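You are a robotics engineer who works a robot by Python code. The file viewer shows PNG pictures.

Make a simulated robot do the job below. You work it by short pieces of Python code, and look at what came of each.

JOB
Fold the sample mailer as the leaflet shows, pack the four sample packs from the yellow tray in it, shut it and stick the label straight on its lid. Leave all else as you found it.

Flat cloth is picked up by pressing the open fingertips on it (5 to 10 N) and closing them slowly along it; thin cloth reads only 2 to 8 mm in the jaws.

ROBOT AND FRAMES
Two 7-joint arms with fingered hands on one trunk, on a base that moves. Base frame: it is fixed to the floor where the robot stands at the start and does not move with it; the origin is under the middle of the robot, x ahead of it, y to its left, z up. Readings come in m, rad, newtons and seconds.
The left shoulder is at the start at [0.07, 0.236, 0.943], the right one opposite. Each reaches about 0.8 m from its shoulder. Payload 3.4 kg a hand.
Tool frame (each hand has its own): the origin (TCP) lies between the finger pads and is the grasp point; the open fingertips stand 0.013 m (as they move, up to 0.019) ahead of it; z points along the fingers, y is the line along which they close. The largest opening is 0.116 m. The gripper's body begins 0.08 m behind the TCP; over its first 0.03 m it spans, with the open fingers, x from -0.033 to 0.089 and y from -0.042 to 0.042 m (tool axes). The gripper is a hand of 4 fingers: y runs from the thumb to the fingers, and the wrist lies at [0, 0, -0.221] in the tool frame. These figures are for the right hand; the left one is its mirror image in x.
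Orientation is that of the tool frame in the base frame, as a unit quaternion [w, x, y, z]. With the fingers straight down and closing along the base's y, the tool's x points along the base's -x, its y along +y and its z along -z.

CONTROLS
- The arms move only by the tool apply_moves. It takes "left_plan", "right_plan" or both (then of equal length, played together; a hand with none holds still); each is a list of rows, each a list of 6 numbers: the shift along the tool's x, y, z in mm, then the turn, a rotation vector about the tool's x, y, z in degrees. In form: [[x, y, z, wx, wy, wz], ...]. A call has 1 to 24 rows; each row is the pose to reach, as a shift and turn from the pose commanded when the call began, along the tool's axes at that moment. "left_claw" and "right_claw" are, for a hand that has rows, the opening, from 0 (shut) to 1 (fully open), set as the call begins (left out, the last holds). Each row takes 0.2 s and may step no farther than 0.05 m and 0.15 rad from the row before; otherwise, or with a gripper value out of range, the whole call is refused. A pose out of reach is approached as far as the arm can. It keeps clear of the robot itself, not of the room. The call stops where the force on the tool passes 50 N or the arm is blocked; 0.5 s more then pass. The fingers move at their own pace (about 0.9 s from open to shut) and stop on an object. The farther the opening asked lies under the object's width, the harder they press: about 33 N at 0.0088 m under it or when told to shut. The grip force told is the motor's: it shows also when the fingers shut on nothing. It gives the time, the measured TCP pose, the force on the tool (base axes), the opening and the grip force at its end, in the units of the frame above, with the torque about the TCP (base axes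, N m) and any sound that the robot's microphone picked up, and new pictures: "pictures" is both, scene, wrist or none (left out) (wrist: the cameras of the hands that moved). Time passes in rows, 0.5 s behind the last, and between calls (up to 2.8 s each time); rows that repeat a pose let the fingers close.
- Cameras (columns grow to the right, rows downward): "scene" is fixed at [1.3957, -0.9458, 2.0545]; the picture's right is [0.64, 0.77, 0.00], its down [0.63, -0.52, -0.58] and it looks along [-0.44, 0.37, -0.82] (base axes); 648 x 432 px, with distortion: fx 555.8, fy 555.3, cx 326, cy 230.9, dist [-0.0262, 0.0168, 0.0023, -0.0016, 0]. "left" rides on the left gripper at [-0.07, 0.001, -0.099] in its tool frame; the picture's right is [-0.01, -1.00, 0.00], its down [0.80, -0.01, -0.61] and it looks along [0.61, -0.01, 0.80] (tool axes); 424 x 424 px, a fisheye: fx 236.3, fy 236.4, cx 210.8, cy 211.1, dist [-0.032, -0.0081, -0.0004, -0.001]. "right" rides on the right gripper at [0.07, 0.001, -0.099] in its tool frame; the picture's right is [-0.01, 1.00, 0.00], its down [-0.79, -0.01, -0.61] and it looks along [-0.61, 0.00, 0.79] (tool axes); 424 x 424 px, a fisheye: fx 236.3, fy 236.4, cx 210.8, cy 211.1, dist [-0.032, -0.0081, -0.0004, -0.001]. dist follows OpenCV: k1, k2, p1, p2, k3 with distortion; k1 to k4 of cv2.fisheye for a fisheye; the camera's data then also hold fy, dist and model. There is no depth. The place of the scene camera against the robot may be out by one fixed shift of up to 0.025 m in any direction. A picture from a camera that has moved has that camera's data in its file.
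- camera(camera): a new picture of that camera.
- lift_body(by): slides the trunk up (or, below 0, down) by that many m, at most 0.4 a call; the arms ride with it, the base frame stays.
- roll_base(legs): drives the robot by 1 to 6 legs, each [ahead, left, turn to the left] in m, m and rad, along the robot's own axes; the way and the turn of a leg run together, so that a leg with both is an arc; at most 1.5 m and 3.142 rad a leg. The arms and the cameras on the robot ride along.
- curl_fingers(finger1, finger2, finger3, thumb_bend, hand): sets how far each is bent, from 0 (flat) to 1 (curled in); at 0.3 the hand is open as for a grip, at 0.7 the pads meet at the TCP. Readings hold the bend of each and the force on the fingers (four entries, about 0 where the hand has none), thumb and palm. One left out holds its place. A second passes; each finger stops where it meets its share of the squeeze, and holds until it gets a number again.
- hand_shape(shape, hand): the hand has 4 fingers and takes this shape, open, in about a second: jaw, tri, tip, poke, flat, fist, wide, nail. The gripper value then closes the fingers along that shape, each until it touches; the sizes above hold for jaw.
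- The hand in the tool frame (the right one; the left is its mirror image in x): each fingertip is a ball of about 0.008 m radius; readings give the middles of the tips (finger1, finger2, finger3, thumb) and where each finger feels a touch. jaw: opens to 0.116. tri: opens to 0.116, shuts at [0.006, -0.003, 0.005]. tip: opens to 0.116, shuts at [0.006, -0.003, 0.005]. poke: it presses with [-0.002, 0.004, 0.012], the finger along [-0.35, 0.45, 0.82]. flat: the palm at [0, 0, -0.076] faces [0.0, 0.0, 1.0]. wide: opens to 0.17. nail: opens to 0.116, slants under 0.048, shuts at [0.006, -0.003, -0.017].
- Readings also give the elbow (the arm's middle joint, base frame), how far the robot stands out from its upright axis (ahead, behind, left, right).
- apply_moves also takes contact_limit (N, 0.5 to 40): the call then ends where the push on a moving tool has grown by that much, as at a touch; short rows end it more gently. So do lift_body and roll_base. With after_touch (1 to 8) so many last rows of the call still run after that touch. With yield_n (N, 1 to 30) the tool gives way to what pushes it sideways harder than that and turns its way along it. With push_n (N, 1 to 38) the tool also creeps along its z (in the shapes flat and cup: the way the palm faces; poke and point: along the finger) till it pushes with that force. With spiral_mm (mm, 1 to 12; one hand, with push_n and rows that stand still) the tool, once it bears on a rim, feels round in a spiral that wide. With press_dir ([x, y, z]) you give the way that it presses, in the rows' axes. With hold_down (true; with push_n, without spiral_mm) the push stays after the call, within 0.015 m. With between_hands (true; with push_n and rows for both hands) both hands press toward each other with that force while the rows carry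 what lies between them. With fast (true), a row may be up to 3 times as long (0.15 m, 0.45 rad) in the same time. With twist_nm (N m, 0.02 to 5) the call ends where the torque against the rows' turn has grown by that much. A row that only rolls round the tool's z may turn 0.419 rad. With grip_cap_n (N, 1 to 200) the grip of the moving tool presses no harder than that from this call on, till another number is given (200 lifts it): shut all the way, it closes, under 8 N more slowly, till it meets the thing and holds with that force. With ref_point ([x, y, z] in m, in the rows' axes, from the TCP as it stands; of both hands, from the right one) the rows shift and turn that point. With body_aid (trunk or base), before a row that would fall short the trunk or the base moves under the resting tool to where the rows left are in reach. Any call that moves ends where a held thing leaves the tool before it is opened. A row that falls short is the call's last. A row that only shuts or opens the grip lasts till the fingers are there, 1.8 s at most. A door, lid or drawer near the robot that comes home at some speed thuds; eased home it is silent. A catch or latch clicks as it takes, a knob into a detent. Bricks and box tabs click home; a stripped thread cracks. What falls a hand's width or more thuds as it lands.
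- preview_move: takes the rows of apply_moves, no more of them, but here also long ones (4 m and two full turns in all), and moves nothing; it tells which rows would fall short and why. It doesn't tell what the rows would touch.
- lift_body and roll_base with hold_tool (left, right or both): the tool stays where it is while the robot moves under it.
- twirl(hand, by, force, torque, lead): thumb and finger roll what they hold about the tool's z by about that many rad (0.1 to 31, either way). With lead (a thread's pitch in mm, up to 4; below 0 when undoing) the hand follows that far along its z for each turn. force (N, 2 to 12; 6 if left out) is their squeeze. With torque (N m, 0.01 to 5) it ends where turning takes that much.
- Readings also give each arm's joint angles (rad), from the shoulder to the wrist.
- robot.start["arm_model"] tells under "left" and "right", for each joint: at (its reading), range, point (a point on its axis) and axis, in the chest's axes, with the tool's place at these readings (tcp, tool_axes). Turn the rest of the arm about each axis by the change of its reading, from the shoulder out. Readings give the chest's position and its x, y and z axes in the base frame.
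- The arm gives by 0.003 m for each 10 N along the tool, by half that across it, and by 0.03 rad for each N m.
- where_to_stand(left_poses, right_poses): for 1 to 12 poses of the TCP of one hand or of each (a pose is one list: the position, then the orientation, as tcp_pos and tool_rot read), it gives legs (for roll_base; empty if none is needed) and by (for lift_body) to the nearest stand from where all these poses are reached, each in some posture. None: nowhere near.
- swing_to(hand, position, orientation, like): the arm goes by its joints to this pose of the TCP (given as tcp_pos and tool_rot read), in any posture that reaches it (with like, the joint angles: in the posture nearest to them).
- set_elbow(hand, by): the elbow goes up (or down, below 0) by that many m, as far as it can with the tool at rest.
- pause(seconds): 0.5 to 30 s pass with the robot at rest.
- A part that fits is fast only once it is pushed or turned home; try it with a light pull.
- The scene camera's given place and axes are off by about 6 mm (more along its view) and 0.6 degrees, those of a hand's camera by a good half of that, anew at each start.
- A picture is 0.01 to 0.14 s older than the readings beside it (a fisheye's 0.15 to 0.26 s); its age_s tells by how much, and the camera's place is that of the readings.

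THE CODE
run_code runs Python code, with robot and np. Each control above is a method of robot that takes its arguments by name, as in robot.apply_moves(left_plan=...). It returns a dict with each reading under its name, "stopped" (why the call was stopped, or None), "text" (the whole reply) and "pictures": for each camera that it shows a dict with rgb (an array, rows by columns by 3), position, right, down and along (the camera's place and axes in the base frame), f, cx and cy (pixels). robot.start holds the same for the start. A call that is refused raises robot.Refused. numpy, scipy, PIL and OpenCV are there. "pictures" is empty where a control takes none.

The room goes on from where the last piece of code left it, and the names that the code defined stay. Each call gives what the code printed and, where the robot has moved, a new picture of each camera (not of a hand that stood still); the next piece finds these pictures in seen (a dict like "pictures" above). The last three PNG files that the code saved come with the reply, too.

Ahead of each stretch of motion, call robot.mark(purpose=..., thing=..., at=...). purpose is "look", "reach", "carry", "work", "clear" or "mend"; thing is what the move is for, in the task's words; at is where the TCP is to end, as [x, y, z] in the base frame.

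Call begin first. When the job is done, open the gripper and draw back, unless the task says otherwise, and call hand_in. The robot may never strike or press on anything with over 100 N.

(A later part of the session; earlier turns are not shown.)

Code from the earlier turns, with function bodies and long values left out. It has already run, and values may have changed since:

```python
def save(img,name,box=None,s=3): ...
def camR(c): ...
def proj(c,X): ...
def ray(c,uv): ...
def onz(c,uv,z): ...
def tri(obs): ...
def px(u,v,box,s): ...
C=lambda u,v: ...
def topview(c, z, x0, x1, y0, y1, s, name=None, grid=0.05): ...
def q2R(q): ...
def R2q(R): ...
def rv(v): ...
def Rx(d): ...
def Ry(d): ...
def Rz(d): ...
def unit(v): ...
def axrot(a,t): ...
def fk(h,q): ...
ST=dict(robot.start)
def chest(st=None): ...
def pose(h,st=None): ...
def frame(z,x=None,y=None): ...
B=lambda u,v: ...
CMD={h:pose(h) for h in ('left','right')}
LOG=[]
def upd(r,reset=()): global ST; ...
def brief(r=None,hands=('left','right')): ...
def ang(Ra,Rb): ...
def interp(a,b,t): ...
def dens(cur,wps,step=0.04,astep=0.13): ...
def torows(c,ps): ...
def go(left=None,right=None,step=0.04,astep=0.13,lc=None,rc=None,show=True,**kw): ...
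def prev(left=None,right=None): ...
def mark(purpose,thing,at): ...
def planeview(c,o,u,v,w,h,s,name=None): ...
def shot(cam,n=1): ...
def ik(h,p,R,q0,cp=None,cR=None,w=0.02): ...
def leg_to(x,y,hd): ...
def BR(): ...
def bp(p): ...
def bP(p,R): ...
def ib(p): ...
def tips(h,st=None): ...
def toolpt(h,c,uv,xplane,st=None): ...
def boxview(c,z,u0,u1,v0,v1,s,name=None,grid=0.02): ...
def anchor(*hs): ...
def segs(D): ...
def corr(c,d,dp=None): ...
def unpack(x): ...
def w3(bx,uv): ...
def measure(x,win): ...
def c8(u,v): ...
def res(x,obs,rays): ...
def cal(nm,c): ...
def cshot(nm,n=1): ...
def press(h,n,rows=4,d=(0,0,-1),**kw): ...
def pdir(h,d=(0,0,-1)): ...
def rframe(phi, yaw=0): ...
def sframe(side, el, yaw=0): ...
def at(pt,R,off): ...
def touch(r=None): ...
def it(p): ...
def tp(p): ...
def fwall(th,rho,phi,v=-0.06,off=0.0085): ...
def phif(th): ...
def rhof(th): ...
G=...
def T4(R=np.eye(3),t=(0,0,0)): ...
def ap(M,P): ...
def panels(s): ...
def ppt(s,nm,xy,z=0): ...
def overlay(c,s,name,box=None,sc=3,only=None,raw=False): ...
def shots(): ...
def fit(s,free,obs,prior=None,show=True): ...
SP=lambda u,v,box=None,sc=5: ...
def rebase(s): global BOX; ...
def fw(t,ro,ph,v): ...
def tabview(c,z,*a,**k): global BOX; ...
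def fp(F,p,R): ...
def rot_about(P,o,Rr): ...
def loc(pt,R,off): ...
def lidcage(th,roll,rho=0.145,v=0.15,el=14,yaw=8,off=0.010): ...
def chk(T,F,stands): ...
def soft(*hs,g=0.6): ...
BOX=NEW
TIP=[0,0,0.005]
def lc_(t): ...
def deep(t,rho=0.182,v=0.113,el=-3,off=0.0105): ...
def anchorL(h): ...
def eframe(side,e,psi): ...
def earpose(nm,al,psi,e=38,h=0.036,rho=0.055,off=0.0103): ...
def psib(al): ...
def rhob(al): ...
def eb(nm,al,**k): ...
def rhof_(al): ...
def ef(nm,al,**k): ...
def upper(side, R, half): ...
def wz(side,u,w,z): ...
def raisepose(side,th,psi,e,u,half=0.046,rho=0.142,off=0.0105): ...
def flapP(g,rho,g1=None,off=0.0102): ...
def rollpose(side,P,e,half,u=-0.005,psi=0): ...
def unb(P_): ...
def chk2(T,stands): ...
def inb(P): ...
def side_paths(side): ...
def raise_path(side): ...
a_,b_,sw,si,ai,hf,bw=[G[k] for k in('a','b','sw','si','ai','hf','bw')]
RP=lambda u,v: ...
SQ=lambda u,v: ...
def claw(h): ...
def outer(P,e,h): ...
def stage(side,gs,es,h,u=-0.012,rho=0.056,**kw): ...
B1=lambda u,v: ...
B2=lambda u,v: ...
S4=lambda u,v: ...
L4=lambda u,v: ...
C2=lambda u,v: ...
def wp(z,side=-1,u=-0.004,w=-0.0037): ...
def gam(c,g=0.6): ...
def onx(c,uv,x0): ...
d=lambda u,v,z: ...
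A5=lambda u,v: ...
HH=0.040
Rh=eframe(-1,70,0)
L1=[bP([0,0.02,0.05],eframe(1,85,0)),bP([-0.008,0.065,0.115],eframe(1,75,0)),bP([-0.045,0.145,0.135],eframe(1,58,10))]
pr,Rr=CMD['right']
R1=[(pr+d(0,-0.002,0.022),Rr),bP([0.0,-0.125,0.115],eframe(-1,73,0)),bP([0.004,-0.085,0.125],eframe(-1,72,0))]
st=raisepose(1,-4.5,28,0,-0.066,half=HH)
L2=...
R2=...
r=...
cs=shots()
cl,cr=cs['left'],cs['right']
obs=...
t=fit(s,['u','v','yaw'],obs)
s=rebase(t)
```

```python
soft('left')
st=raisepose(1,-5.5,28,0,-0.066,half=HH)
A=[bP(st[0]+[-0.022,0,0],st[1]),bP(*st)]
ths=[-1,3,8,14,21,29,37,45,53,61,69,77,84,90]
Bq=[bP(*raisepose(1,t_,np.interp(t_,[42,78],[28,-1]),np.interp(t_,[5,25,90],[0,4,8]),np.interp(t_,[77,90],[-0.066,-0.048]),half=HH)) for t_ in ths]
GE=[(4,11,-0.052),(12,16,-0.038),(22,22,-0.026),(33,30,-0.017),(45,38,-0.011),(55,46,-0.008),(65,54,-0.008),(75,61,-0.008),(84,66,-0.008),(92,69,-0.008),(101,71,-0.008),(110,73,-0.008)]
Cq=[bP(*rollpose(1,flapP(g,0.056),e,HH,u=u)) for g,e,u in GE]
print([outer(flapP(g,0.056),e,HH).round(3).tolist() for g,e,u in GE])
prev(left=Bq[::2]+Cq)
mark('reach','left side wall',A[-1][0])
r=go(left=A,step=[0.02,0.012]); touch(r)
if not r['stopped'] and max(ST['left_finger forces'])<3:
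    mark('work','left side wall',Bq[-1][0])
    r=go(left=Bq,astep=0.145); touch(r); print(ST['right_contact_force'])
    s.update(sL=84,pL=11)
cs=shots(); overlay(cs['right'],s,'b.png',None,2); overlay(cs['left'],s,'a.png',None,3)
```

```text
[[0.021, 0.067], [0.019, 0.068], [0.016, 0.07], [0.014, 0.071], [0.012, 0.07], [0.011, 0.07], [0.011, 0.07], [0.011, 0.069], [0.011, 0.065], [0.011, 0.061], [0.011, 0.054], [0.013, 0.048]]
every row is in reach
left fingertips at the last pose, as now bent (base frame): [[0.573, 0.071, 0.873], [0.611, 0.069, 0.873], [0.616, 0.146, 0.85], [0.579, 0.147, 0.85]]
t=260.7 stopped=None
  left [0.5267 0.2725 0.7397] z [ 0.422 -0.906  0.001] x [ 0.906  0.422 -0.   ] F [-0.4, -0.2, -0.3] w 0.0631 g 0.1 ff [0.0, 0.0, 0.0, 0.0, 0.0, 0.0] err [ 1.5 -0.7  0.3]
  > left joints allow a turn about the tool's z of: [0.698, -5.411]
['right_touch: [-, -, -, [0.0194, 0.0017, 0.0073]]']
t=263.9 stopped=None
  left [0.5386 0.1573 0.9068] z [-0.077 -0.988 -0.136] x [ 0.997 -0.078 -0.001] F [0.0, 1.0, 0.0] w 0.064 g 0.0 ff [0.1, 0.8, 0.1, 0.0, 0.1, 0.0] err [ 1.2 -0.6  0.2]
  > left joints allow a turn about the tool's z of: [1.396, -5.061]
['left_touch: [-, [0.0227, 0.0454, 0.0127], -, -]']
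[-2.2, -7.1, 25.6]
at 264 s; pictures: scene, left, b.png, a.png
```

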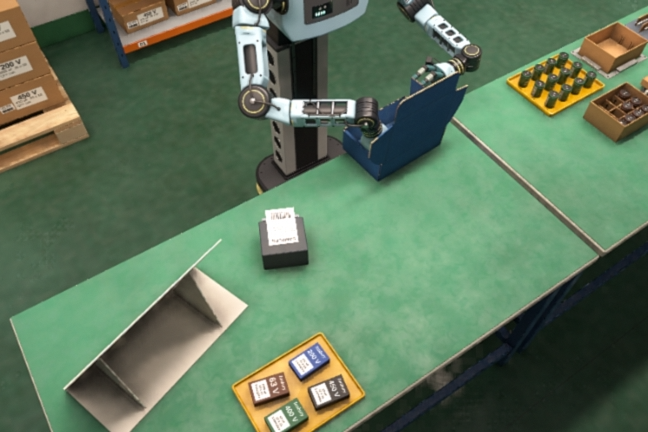

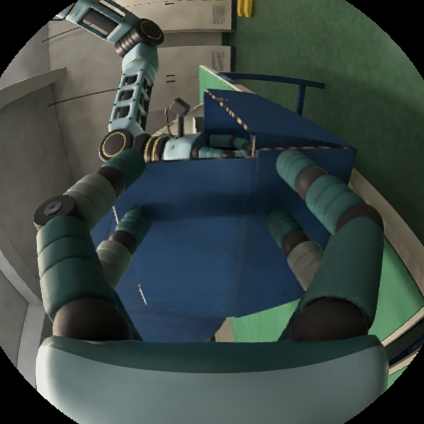

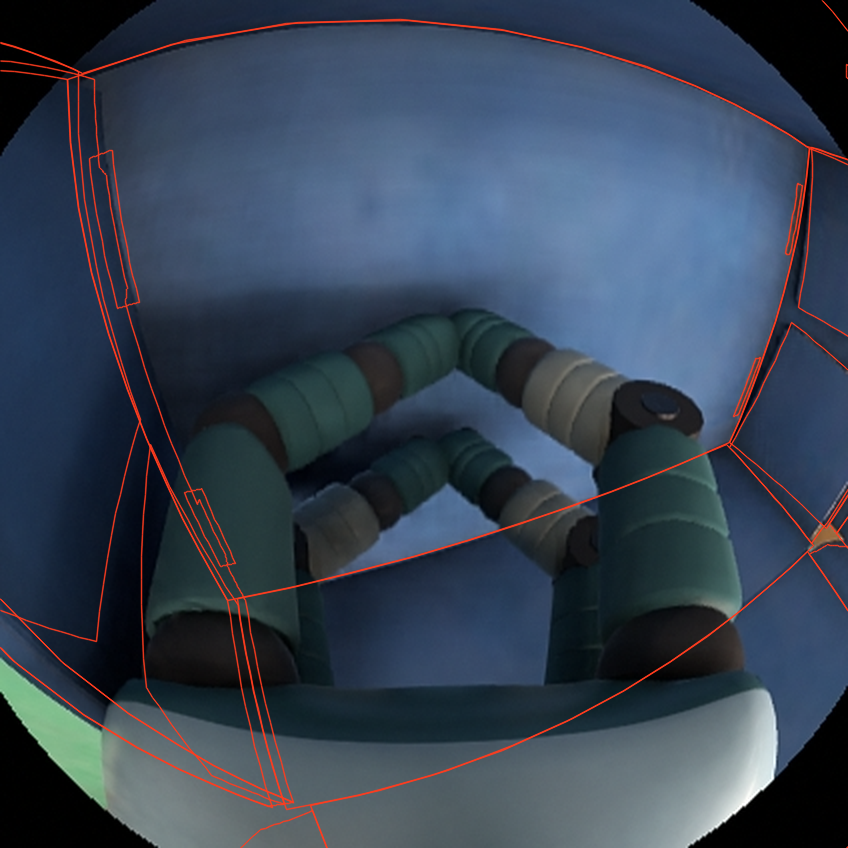

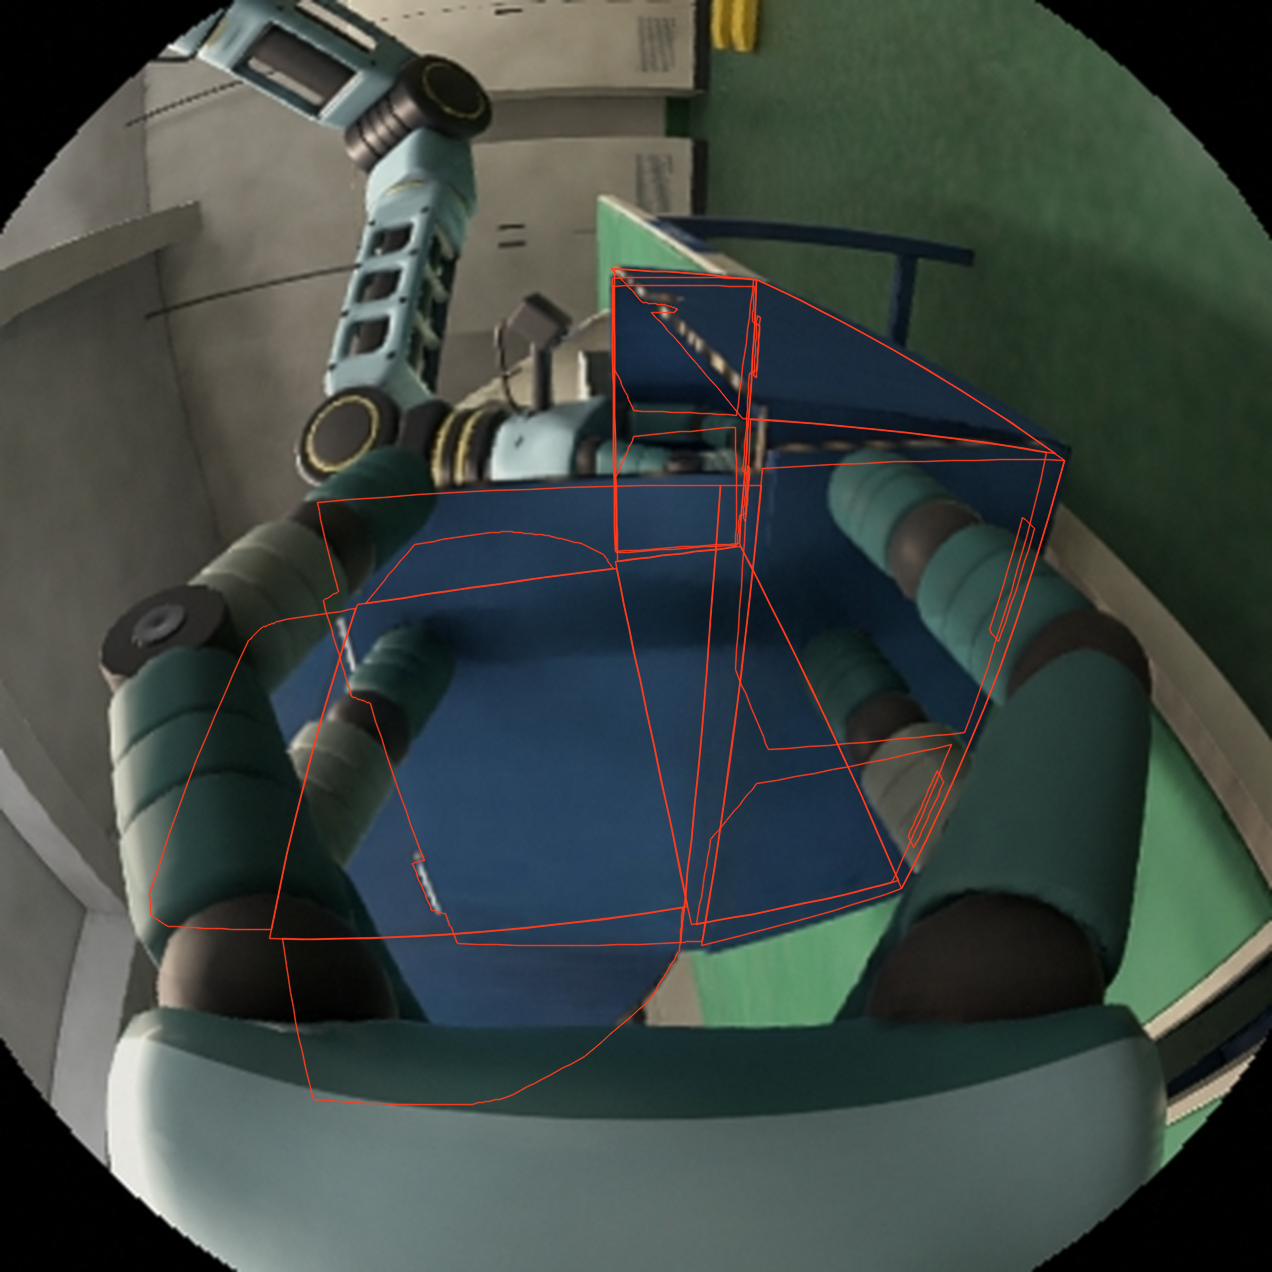

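```python
mark('work','left inner flap',Cq[-1][0])
r=go(left=Cq,astep=0.145); touch(r); print(ST['right_contact_force'],[ib(x).round(4) for x in tips('left')])
s.update(sL=90,pL=80,iL=30,fL=90,bL=90)
cs=shots(); overlay(cs['right'],s,'b.png',None,2); overlay(cs['left'],s,'a.png',None,3); overlay(cs['left'],s,'c.png',(130,0,330,130),6,raw=True)
```

```text
t=266.7 stopped=None
  left [0.5954 0.1108 0.8667] z [-0.018 -0.292 -0.956] x [ 0.999 -0.053 -0.002] F [-0.9, 0.5, 2.4] w 0.0633 g 0.1 ff [1.1, 0.6, 0.0, 0.0, 0.0, 0.0] err [1.7 1.2 0.7]
  > left joints allow a turn about the tool's z of: [2.443, -4.014]
['left_touch: [[-0.0196, 0.0364, 0.0098], [0.0197, 0.0358, 0.0095], -, -]']
[-1.9, -5.7, 25.9] [array([-0.0251,  0.0673,  0.0735]), array([0.0131, 0.0671, 0.0728]), array([0.0126, 0.1421, 0.05  ]), array([-0.0246,  0.143 ,  0.0479])]
at 267 s; pictures: scene, left, b.png, a.png, c.png
```

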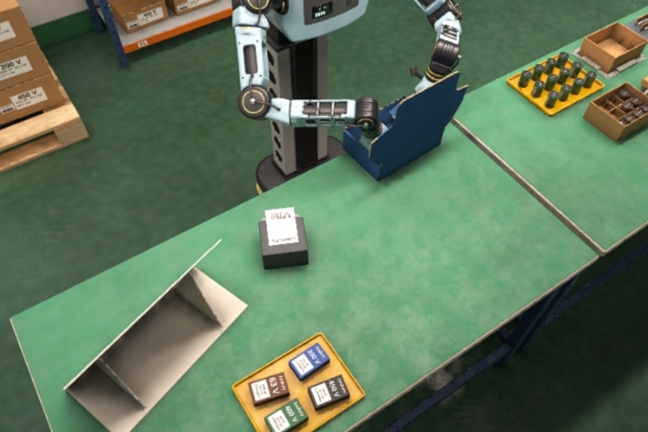

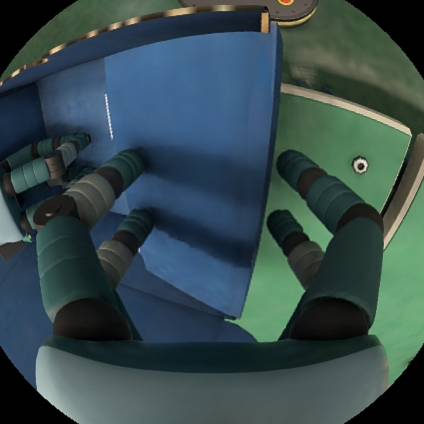

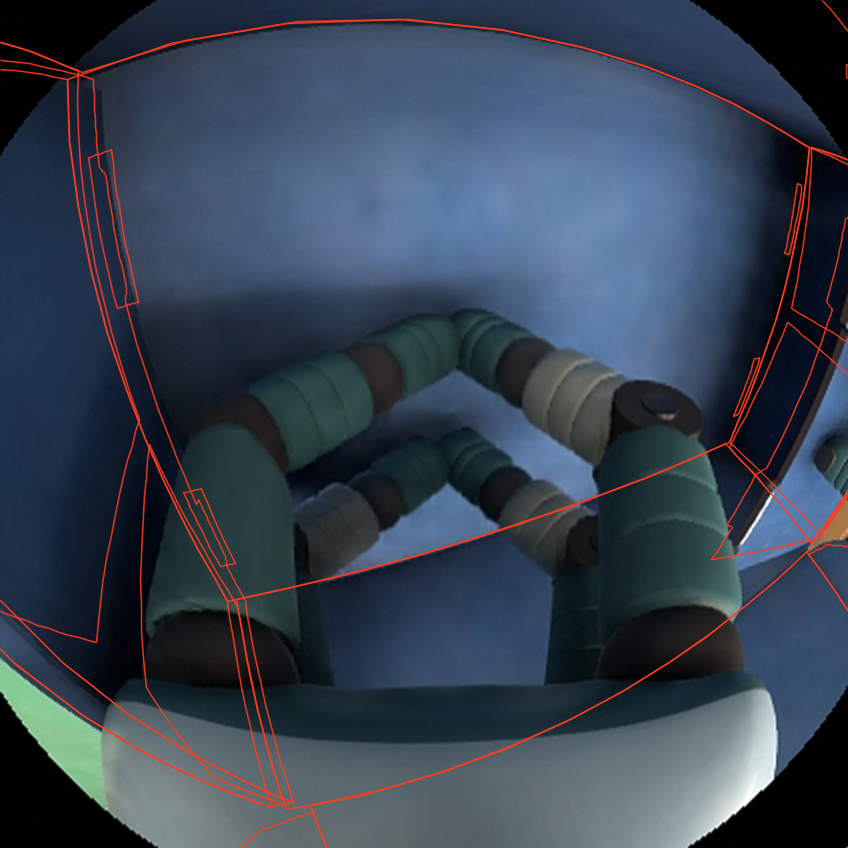

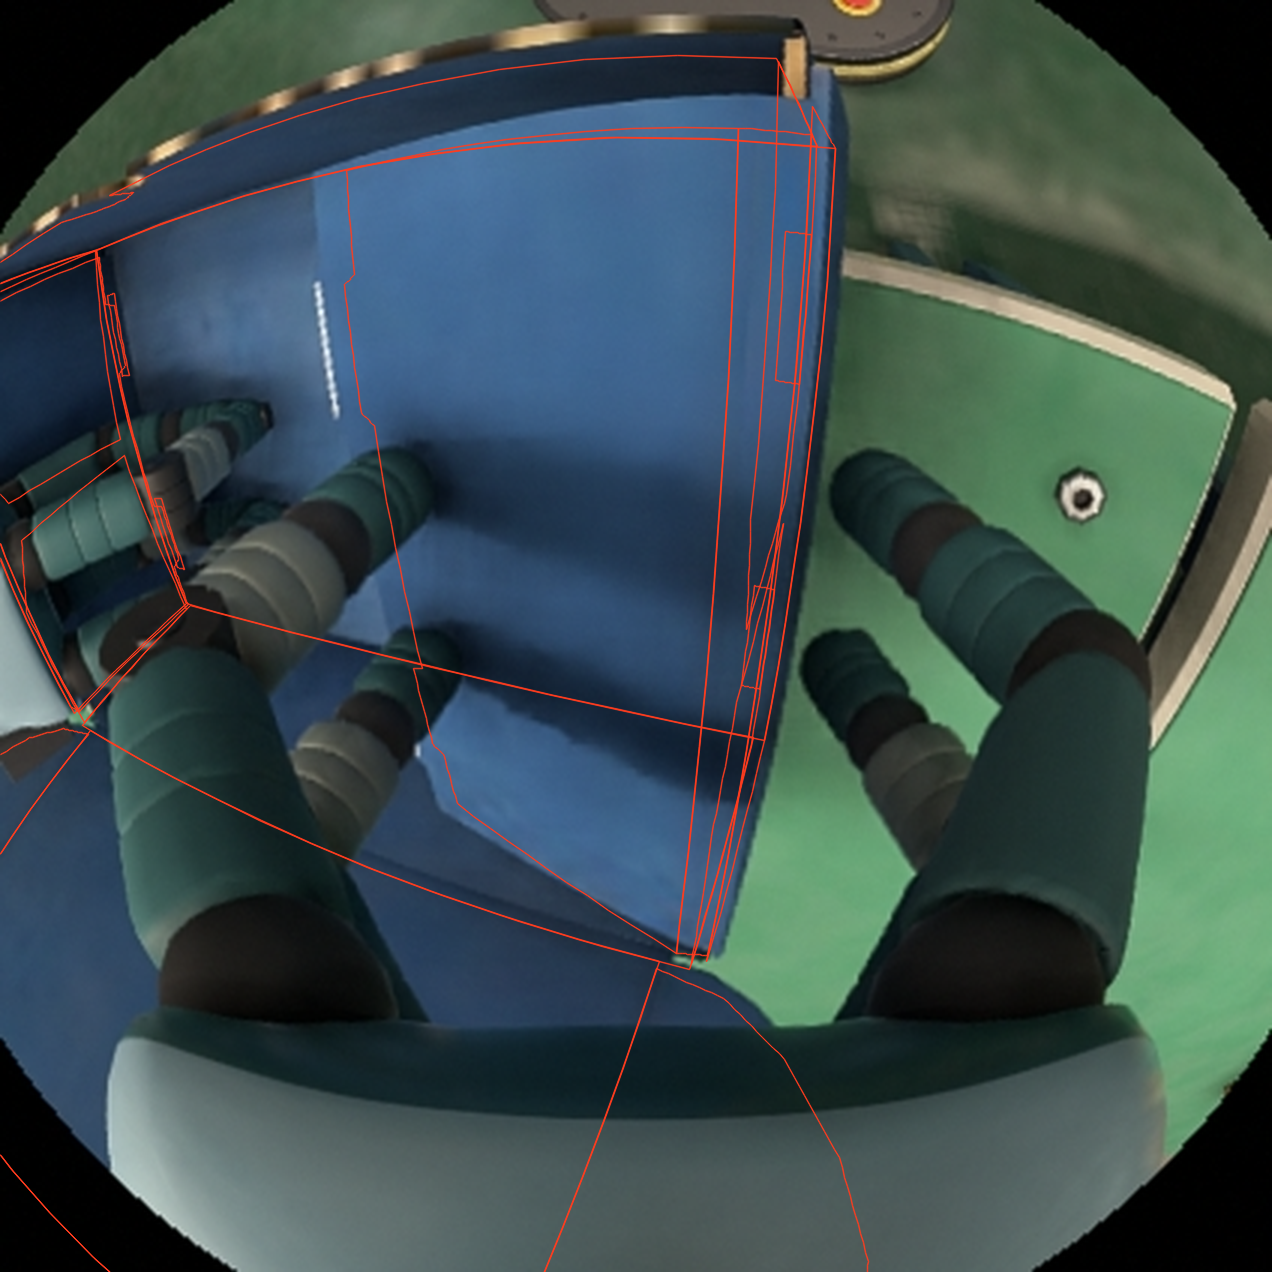

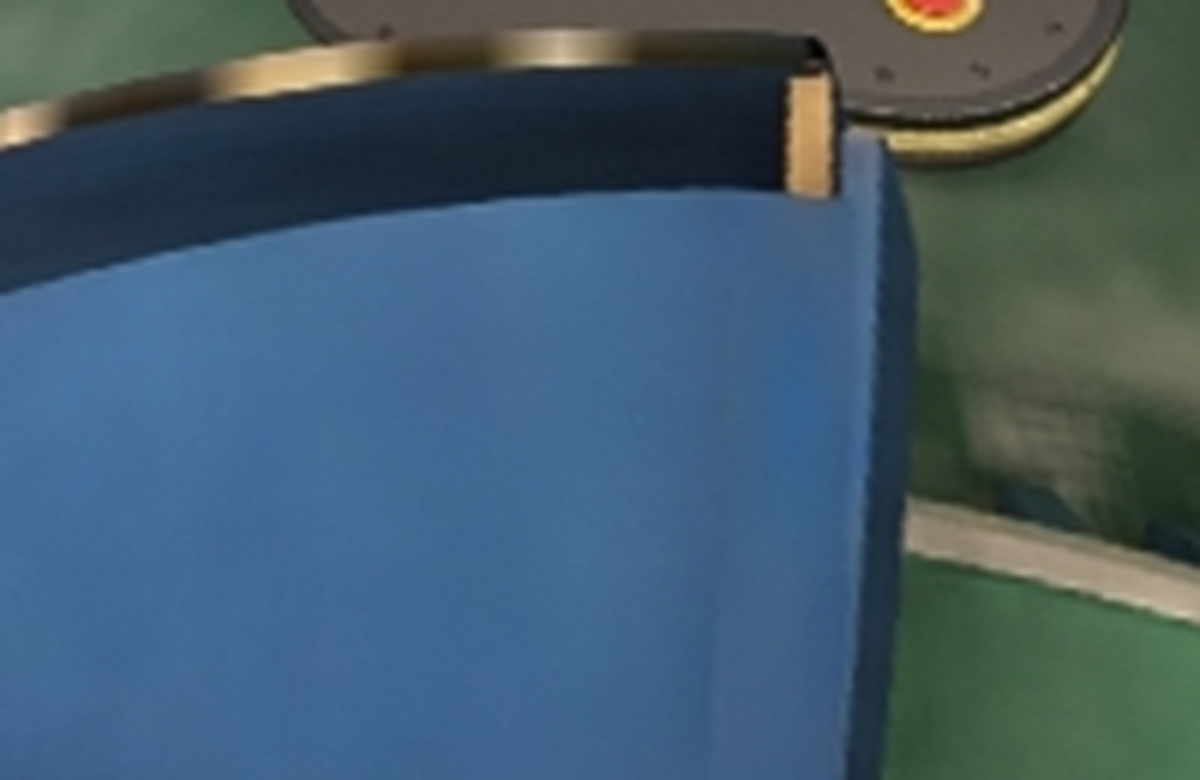

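```python
Dq=[bP(*rollpose(1,flapP(g,0.056),e,HH,u=-0.008)) for g,e in[(120,77),(130,81),(140,84),(150,87),(159,88)]]
Eq=[bP(*rollpose(1,P_,88,HH,u=-0.008)) for P_ in[flapP(170,0.056),(-0.0125,0.025)]]
mark('work','left inner flap (tabs into the slots)',Eq[-1][0])
r=go(left=Dq); touch(r)
r=go(left=Eq,step=0.0035,contact_limit=18); touch(r); print(ST['right_contact_force'],[ib(x).round(4) for x in tips('left')])
s.update(sL=90,pL=90,iL=90)
cs=shots(); overlay(gam(cs['right']),s,'b.png',(300,50,424,300),5,raw=True); overlay(cs['left'],s,'a.png',None,3)
```

```text
t=268.2 stopped=None
  left [0.5966 0.1362 0.8373] z [ 0.001 -0.038 -0.999] x [ 0.999 -0.054  0.003] F [0.7, -2.1, 2.0] w 0.0639 g 0.0 ff [1.5, 0.8, 0.0, 0.0, 0.1, 0.0] err [ 1.5 -0.3 -0.2]
  > left joints allow a turn about the tool's z of: [2.443, -3.84]
['left_touch: [[-0.0186, 0.0348, 0.008], [0.0192, 0.0339, 0.0069], -, -]']
t=270.6 stopped=None
  left [0.5988 0.1556 0.8335] z [ 0.001 -0.05  -0.999] x [ 0.998 -0.056  0.003] F [0.5, -14.0, 5.8] w 0.0663 g 0.1 ff [8.5, 7.2, 0.0, 0.1, 0.1, 0.0] err [ 2.4 -5.5  3.4]
  > left joints allow a turn about the tool's z of: [2.443, -4.014]
['left_touch: [[-0.0188, 0.0398, 0.0057], [0.0188, 0.0389, 0.0065], -, -]']
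[1.1, 6.0, 24.9] [array([-0.0241,  0.1059,  0.0296]), array([0.0146, 0.1056, 0.0296]), array([0.0138, 0.1896, 0.0262]), array([-0.0234,  0.1911,  0.0242])]
at 271 s; pictures: scene, right, left, b.png, a.png
```

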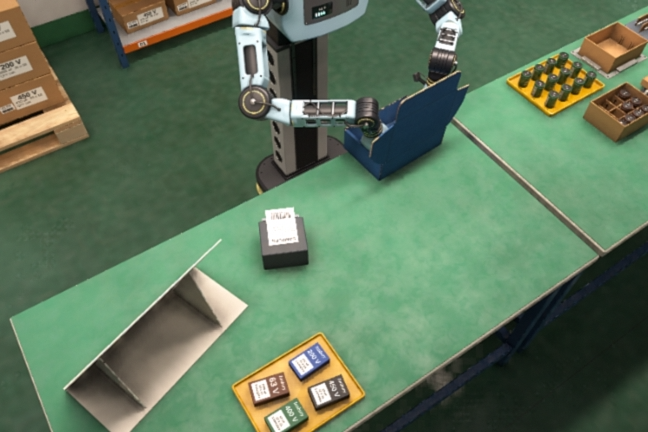

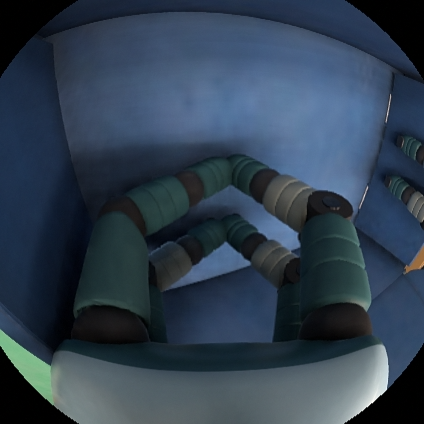

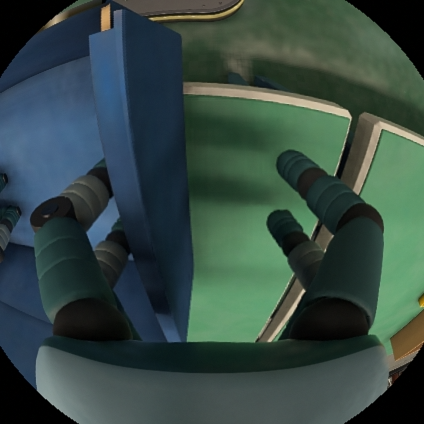

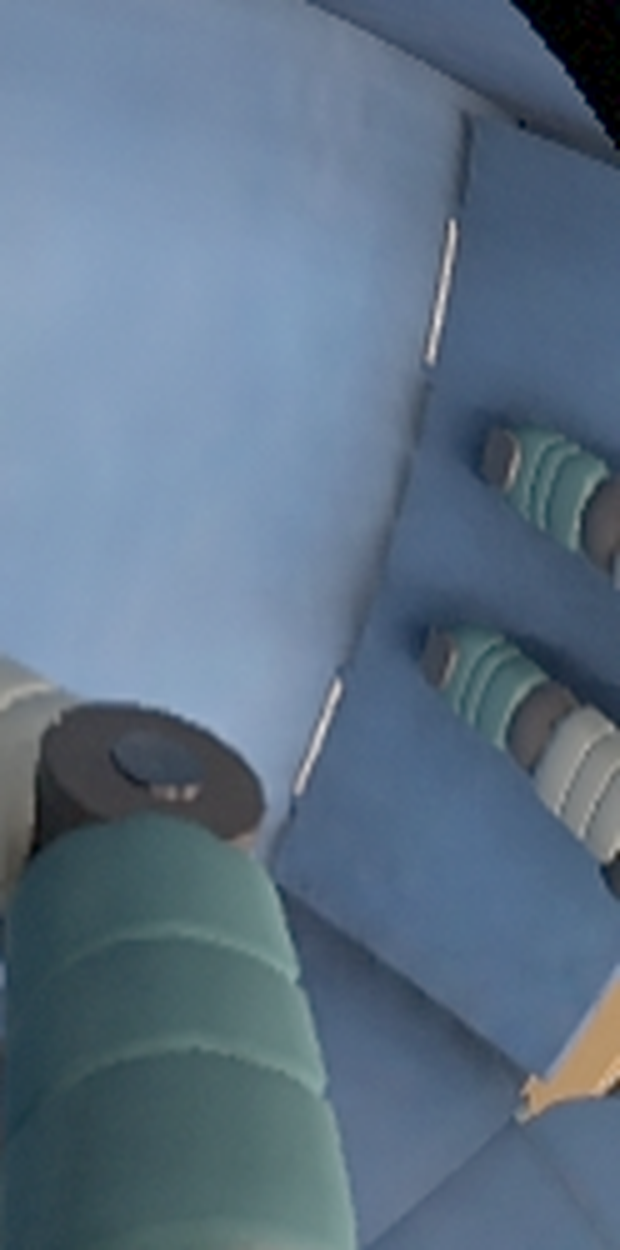

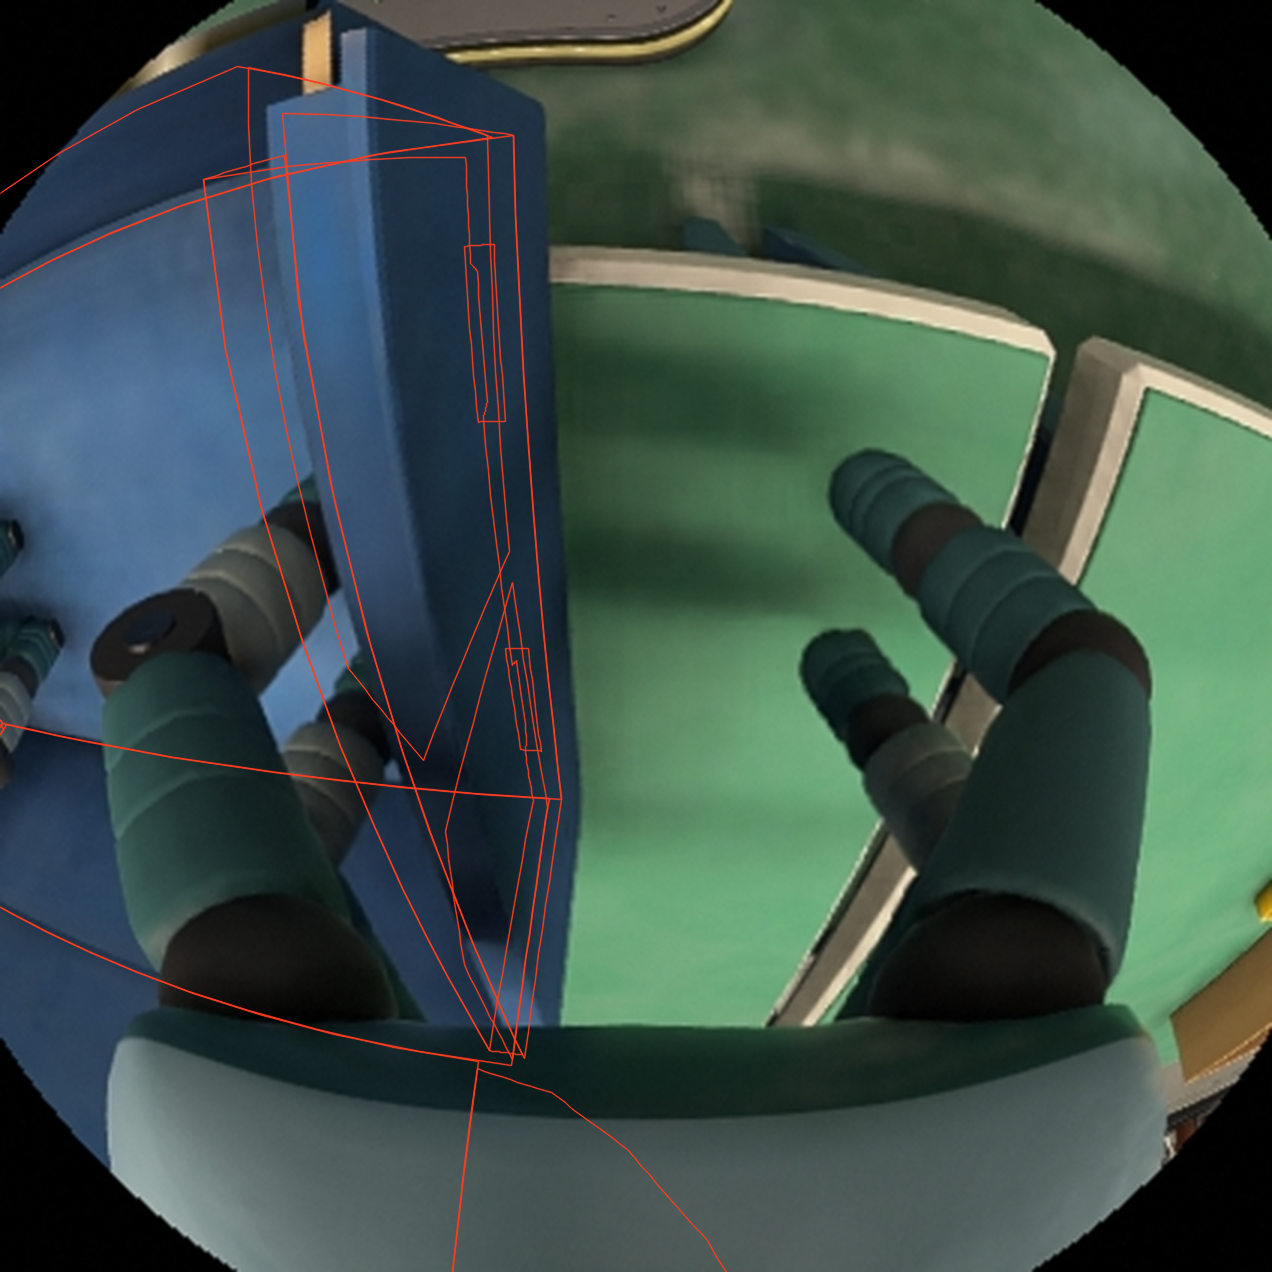

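```python
pl,Rl=CMD['left']
r=go(left=[(pl+d(0,0,0.006),Rl),(pl+d(0,0.004,0.008),Rl)],step=0.003); touch(r); print(ST['right_contact_force'],[ib(x).round(4) for x in tips('left')])
cs=shots(); overlay(gam(cs['right']),s,'b.png',(300,50,424,300),5,raw=True); overlay(cs['left'],s,'a.png',None,2)
```

```text
t=272.0 stopped=None
  left [0.5961 0.1597 0.8369] z [ 0.001 -0.036 -0.999] x [ 0.999 -0.054  0.003] F [0.9, -17.5, -5.4] w 0.0632 g 0.0 ff [8.3, 7.1, 0.1, 0.0, 0.0, 0.0] err [-0.5 -5.4 -1.2]
  > left joints allow a turn about the tool's z of: [2.443, -4.014]
['left_touch: [[-0.0183, 0.0336, 0.0054], [0.0184, 0.0338, 0.0064], -, -]', 'right_touch: [-, [-0.0184, 0.0084, 0.0096], -, -]']
[-0.5, 10.7, 24.9] [array([-0.0269,  0.1148,  0.0316]), array([0.0108, 0.1145, 0.0315]), array([0.0108, 0.1937, 0.0302]), array([-0.0264,  0.1951,  0.0282])]
at 273 s; pictures: scene, left, b.png, a.png
```

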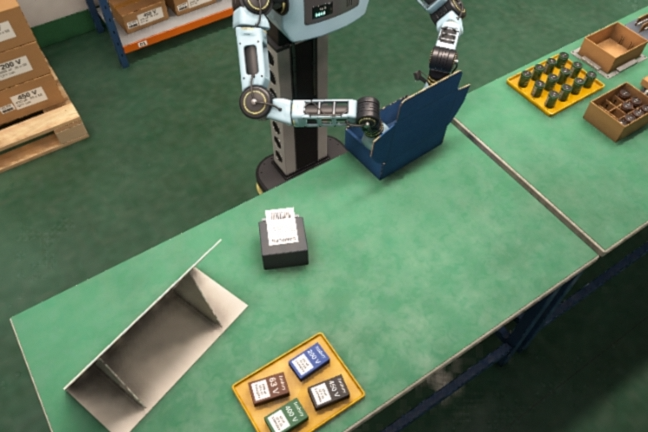

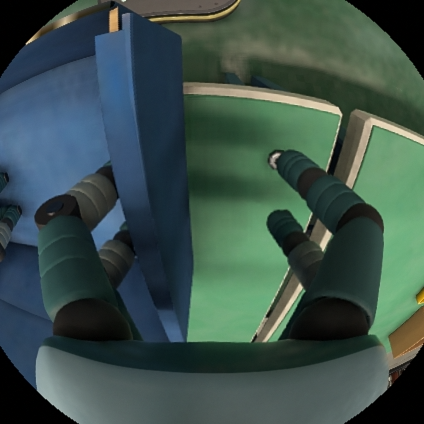

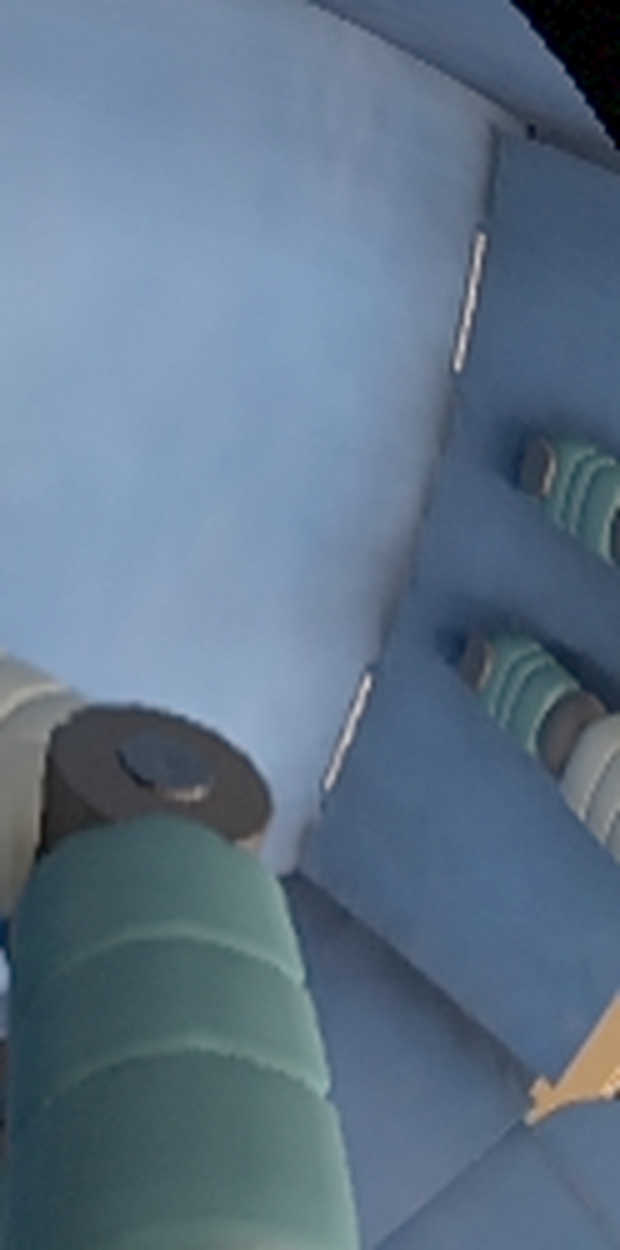

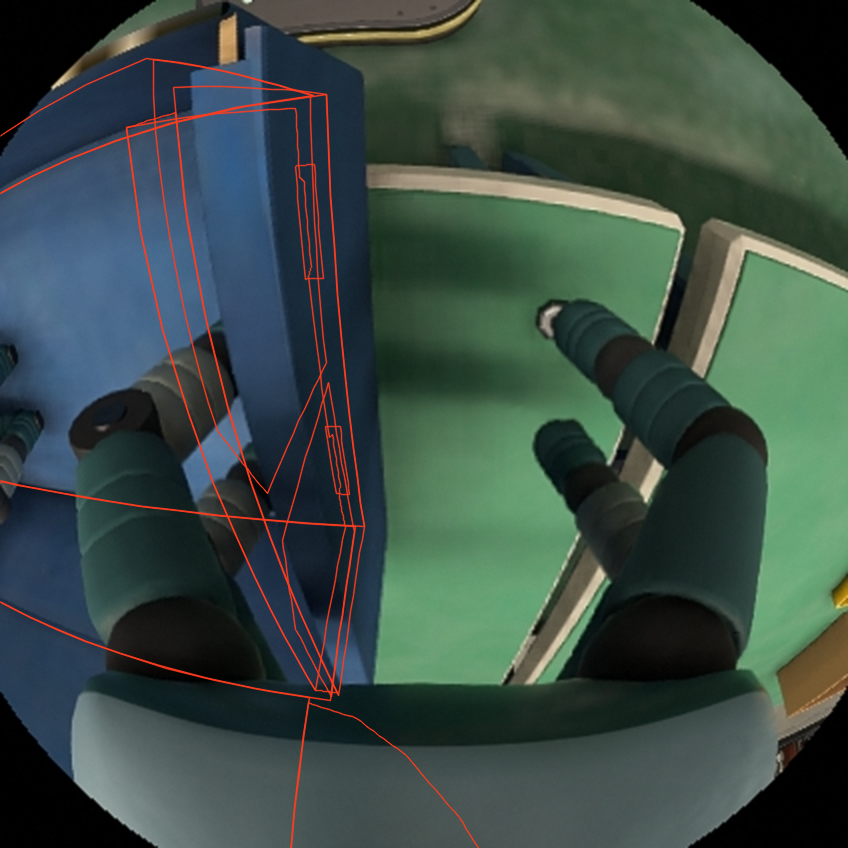

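```python
cl,cr=cs['left'],cs['right']; B5=lambda u,v:px(u,v,(300,50),5)
obs=[(cl,'sL',(0,a_),C2(358,74)),(cl,'sL',(sw,a_),C2(253,28)),(cl,'sL',(0,-a_),C2(381,530)),(cl,'pL',(G['st'],ai),C2(197,70)),(cl,'f',(hf,-bw),C2(232,8)),
(cr,'iL',(si+.004,0.058),B5(481,232)),(cr,'iL',(si+.004,-0.058),B5(326,790)),(cr,'base',(-a_,0.1235),B5(531,135)),(cr,'b',(G['hb'],bw),B5(533,1117))]
t=fit(dict(s,pL=80,iL=95),['u','v','yaw','sL','iL'],obs); s=rebase(t)
M=panels(s)['iL'][0]; print('tab',ib(ap(M,[si+.004,0,0])),inb(pose('left')))
overlay(cl,s,'a.png',None,2); overlay(cr,s,'b.png',None,2)
```

```text
{'u': -0.007, 'v': 0.0095, 'yaw': -1.2626, 'sL': 90.0443, 'iL': 88.5664}
res [ 5.1  1.3  3.6  2.9 -0.3 -4.5 -0.8  1.1 -0.8 -3.3  0.  -5.2 -0.4 -4.1 -2.2 -7.2  1.8 -4.4]
tab [-0.      0.1056  0.0045] [-0.004  0.145  0.035]
at 273 s; pictures: a.png, b.png
```

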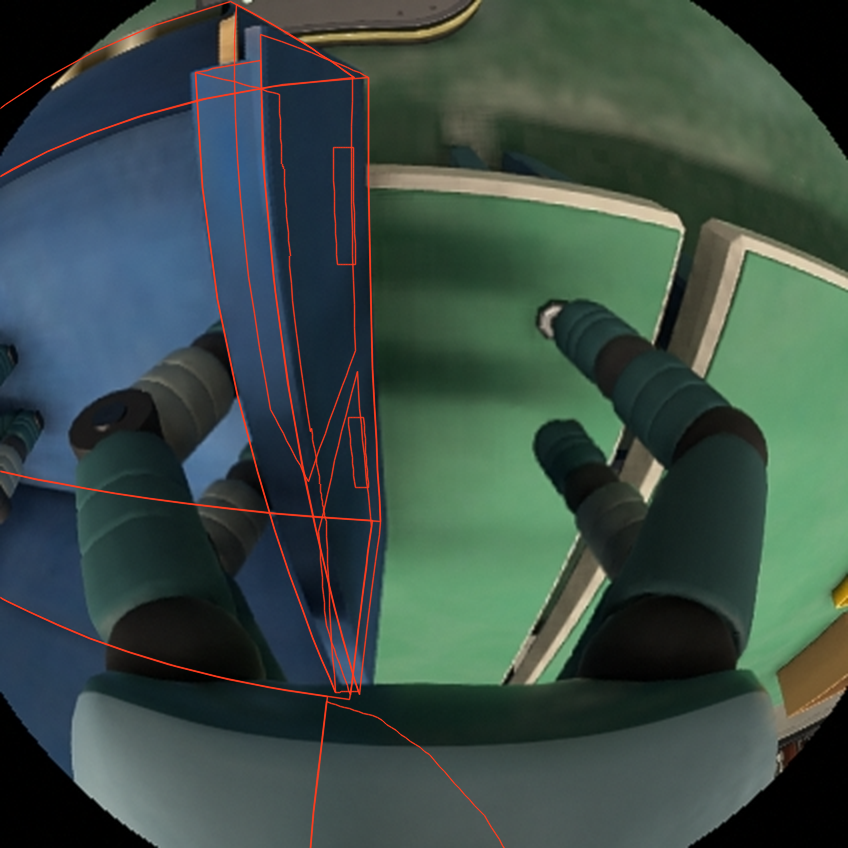

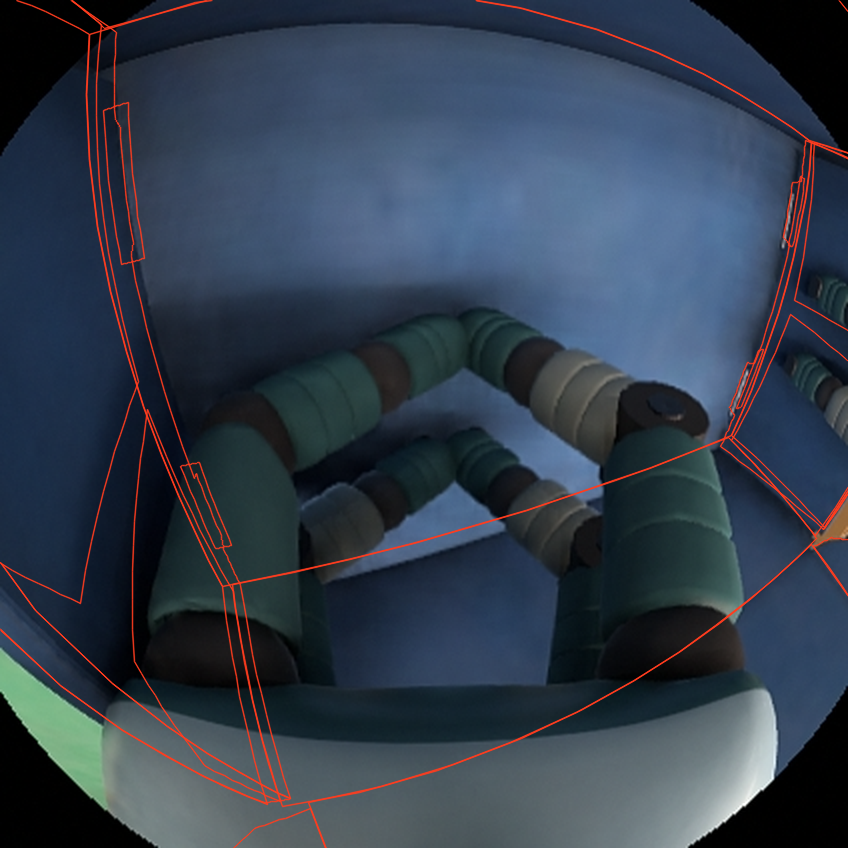

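```python
cs=shots()
brief()
for h in ('left','right'):
    print(h, inb(pose(h)), ib(CMD[h][0]).round(4)); print(np.array([ib(t) for t in tips(h)]).round(4))
overlay(cs['scene'],s,'a.png',(270,40,550,280),4)
save(gam(cs['left']),'b.png') if False else None
```

```text
t=272.0 stopped=None
  left [0.5961 0.1597 0.8369] z [ 0.001 -0.036 -0.999] x [ 0.999 -0.054  0.003] F [0.9, -17.5, -5.4] w 0.0632 g 0.0 ff [8.3, 7.1, 0.1, 0.0, 0.0, 0.0] err [-0.5 -5.4 -1.2]
  right [ 0.6025 -0.0438  0.8114] z [ 0.022  0.346 -0.938] x [-0.999  0.048 -0.006] F [-0.5, 10.7, 24.9] w 0.0038 g 6.0 ff [0.1, 10.3, 0.1, 0.0, 0.0, 4.1] err [ 0.3  3.9 -0.8]
  > left joints allow a turn about the tool's z of: [2.443, -4.014]
left [-0.004  0.145  0.035] [-0.0043  0.1506  0.0366]
[[-0.0222  0.1048  0.0316]
 [ 0.0155  0.1053  0.0315]
 [ 0.0137  0.1845  0.0302]
 [-0.0235  0.1851  0.0282]]
right [ 0.017 -0.057  0.01 ] [ 0.0173 -0.0611  0.0107]
[[-0.0018 -0.0452  0.0096]
 [ 0.0363 -0.0456  0.0094]
 [ 0.0353 -0.0583  0.0096]
 [-0.001  -0.0571  0.01  ]]
at 273 s; pictures: a.png
```

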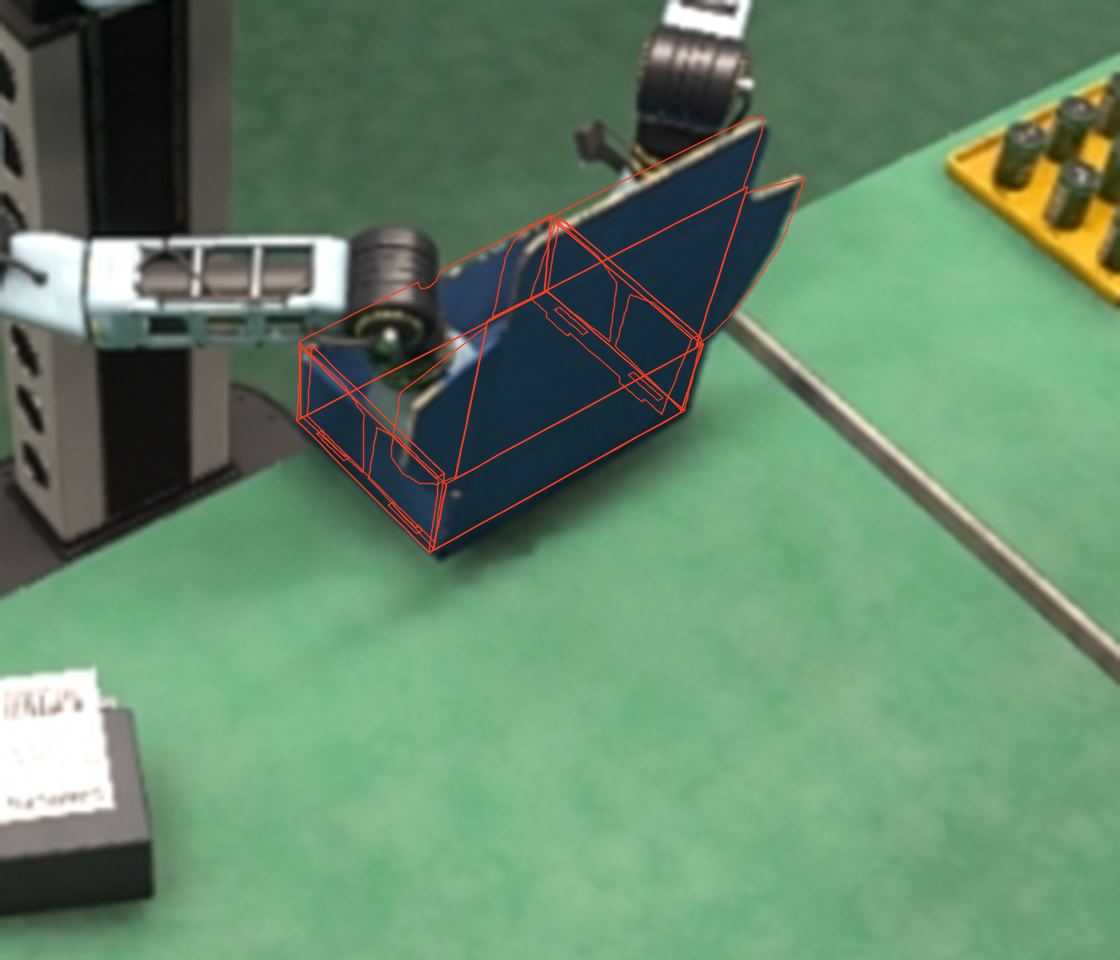

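```python
for h in('left','right'):
    c=cs[h]; overlay(gam(c),s,h+'.png',None,2.5,only=['base','sL','pL','iL','f','b','slot0','slot2'])
overlay(gam(cs['left']),s,'lraw.png',None,2.5,raw=True)
```

```text
at 273 s; pictures: left.png, right.png, lraw.png
```

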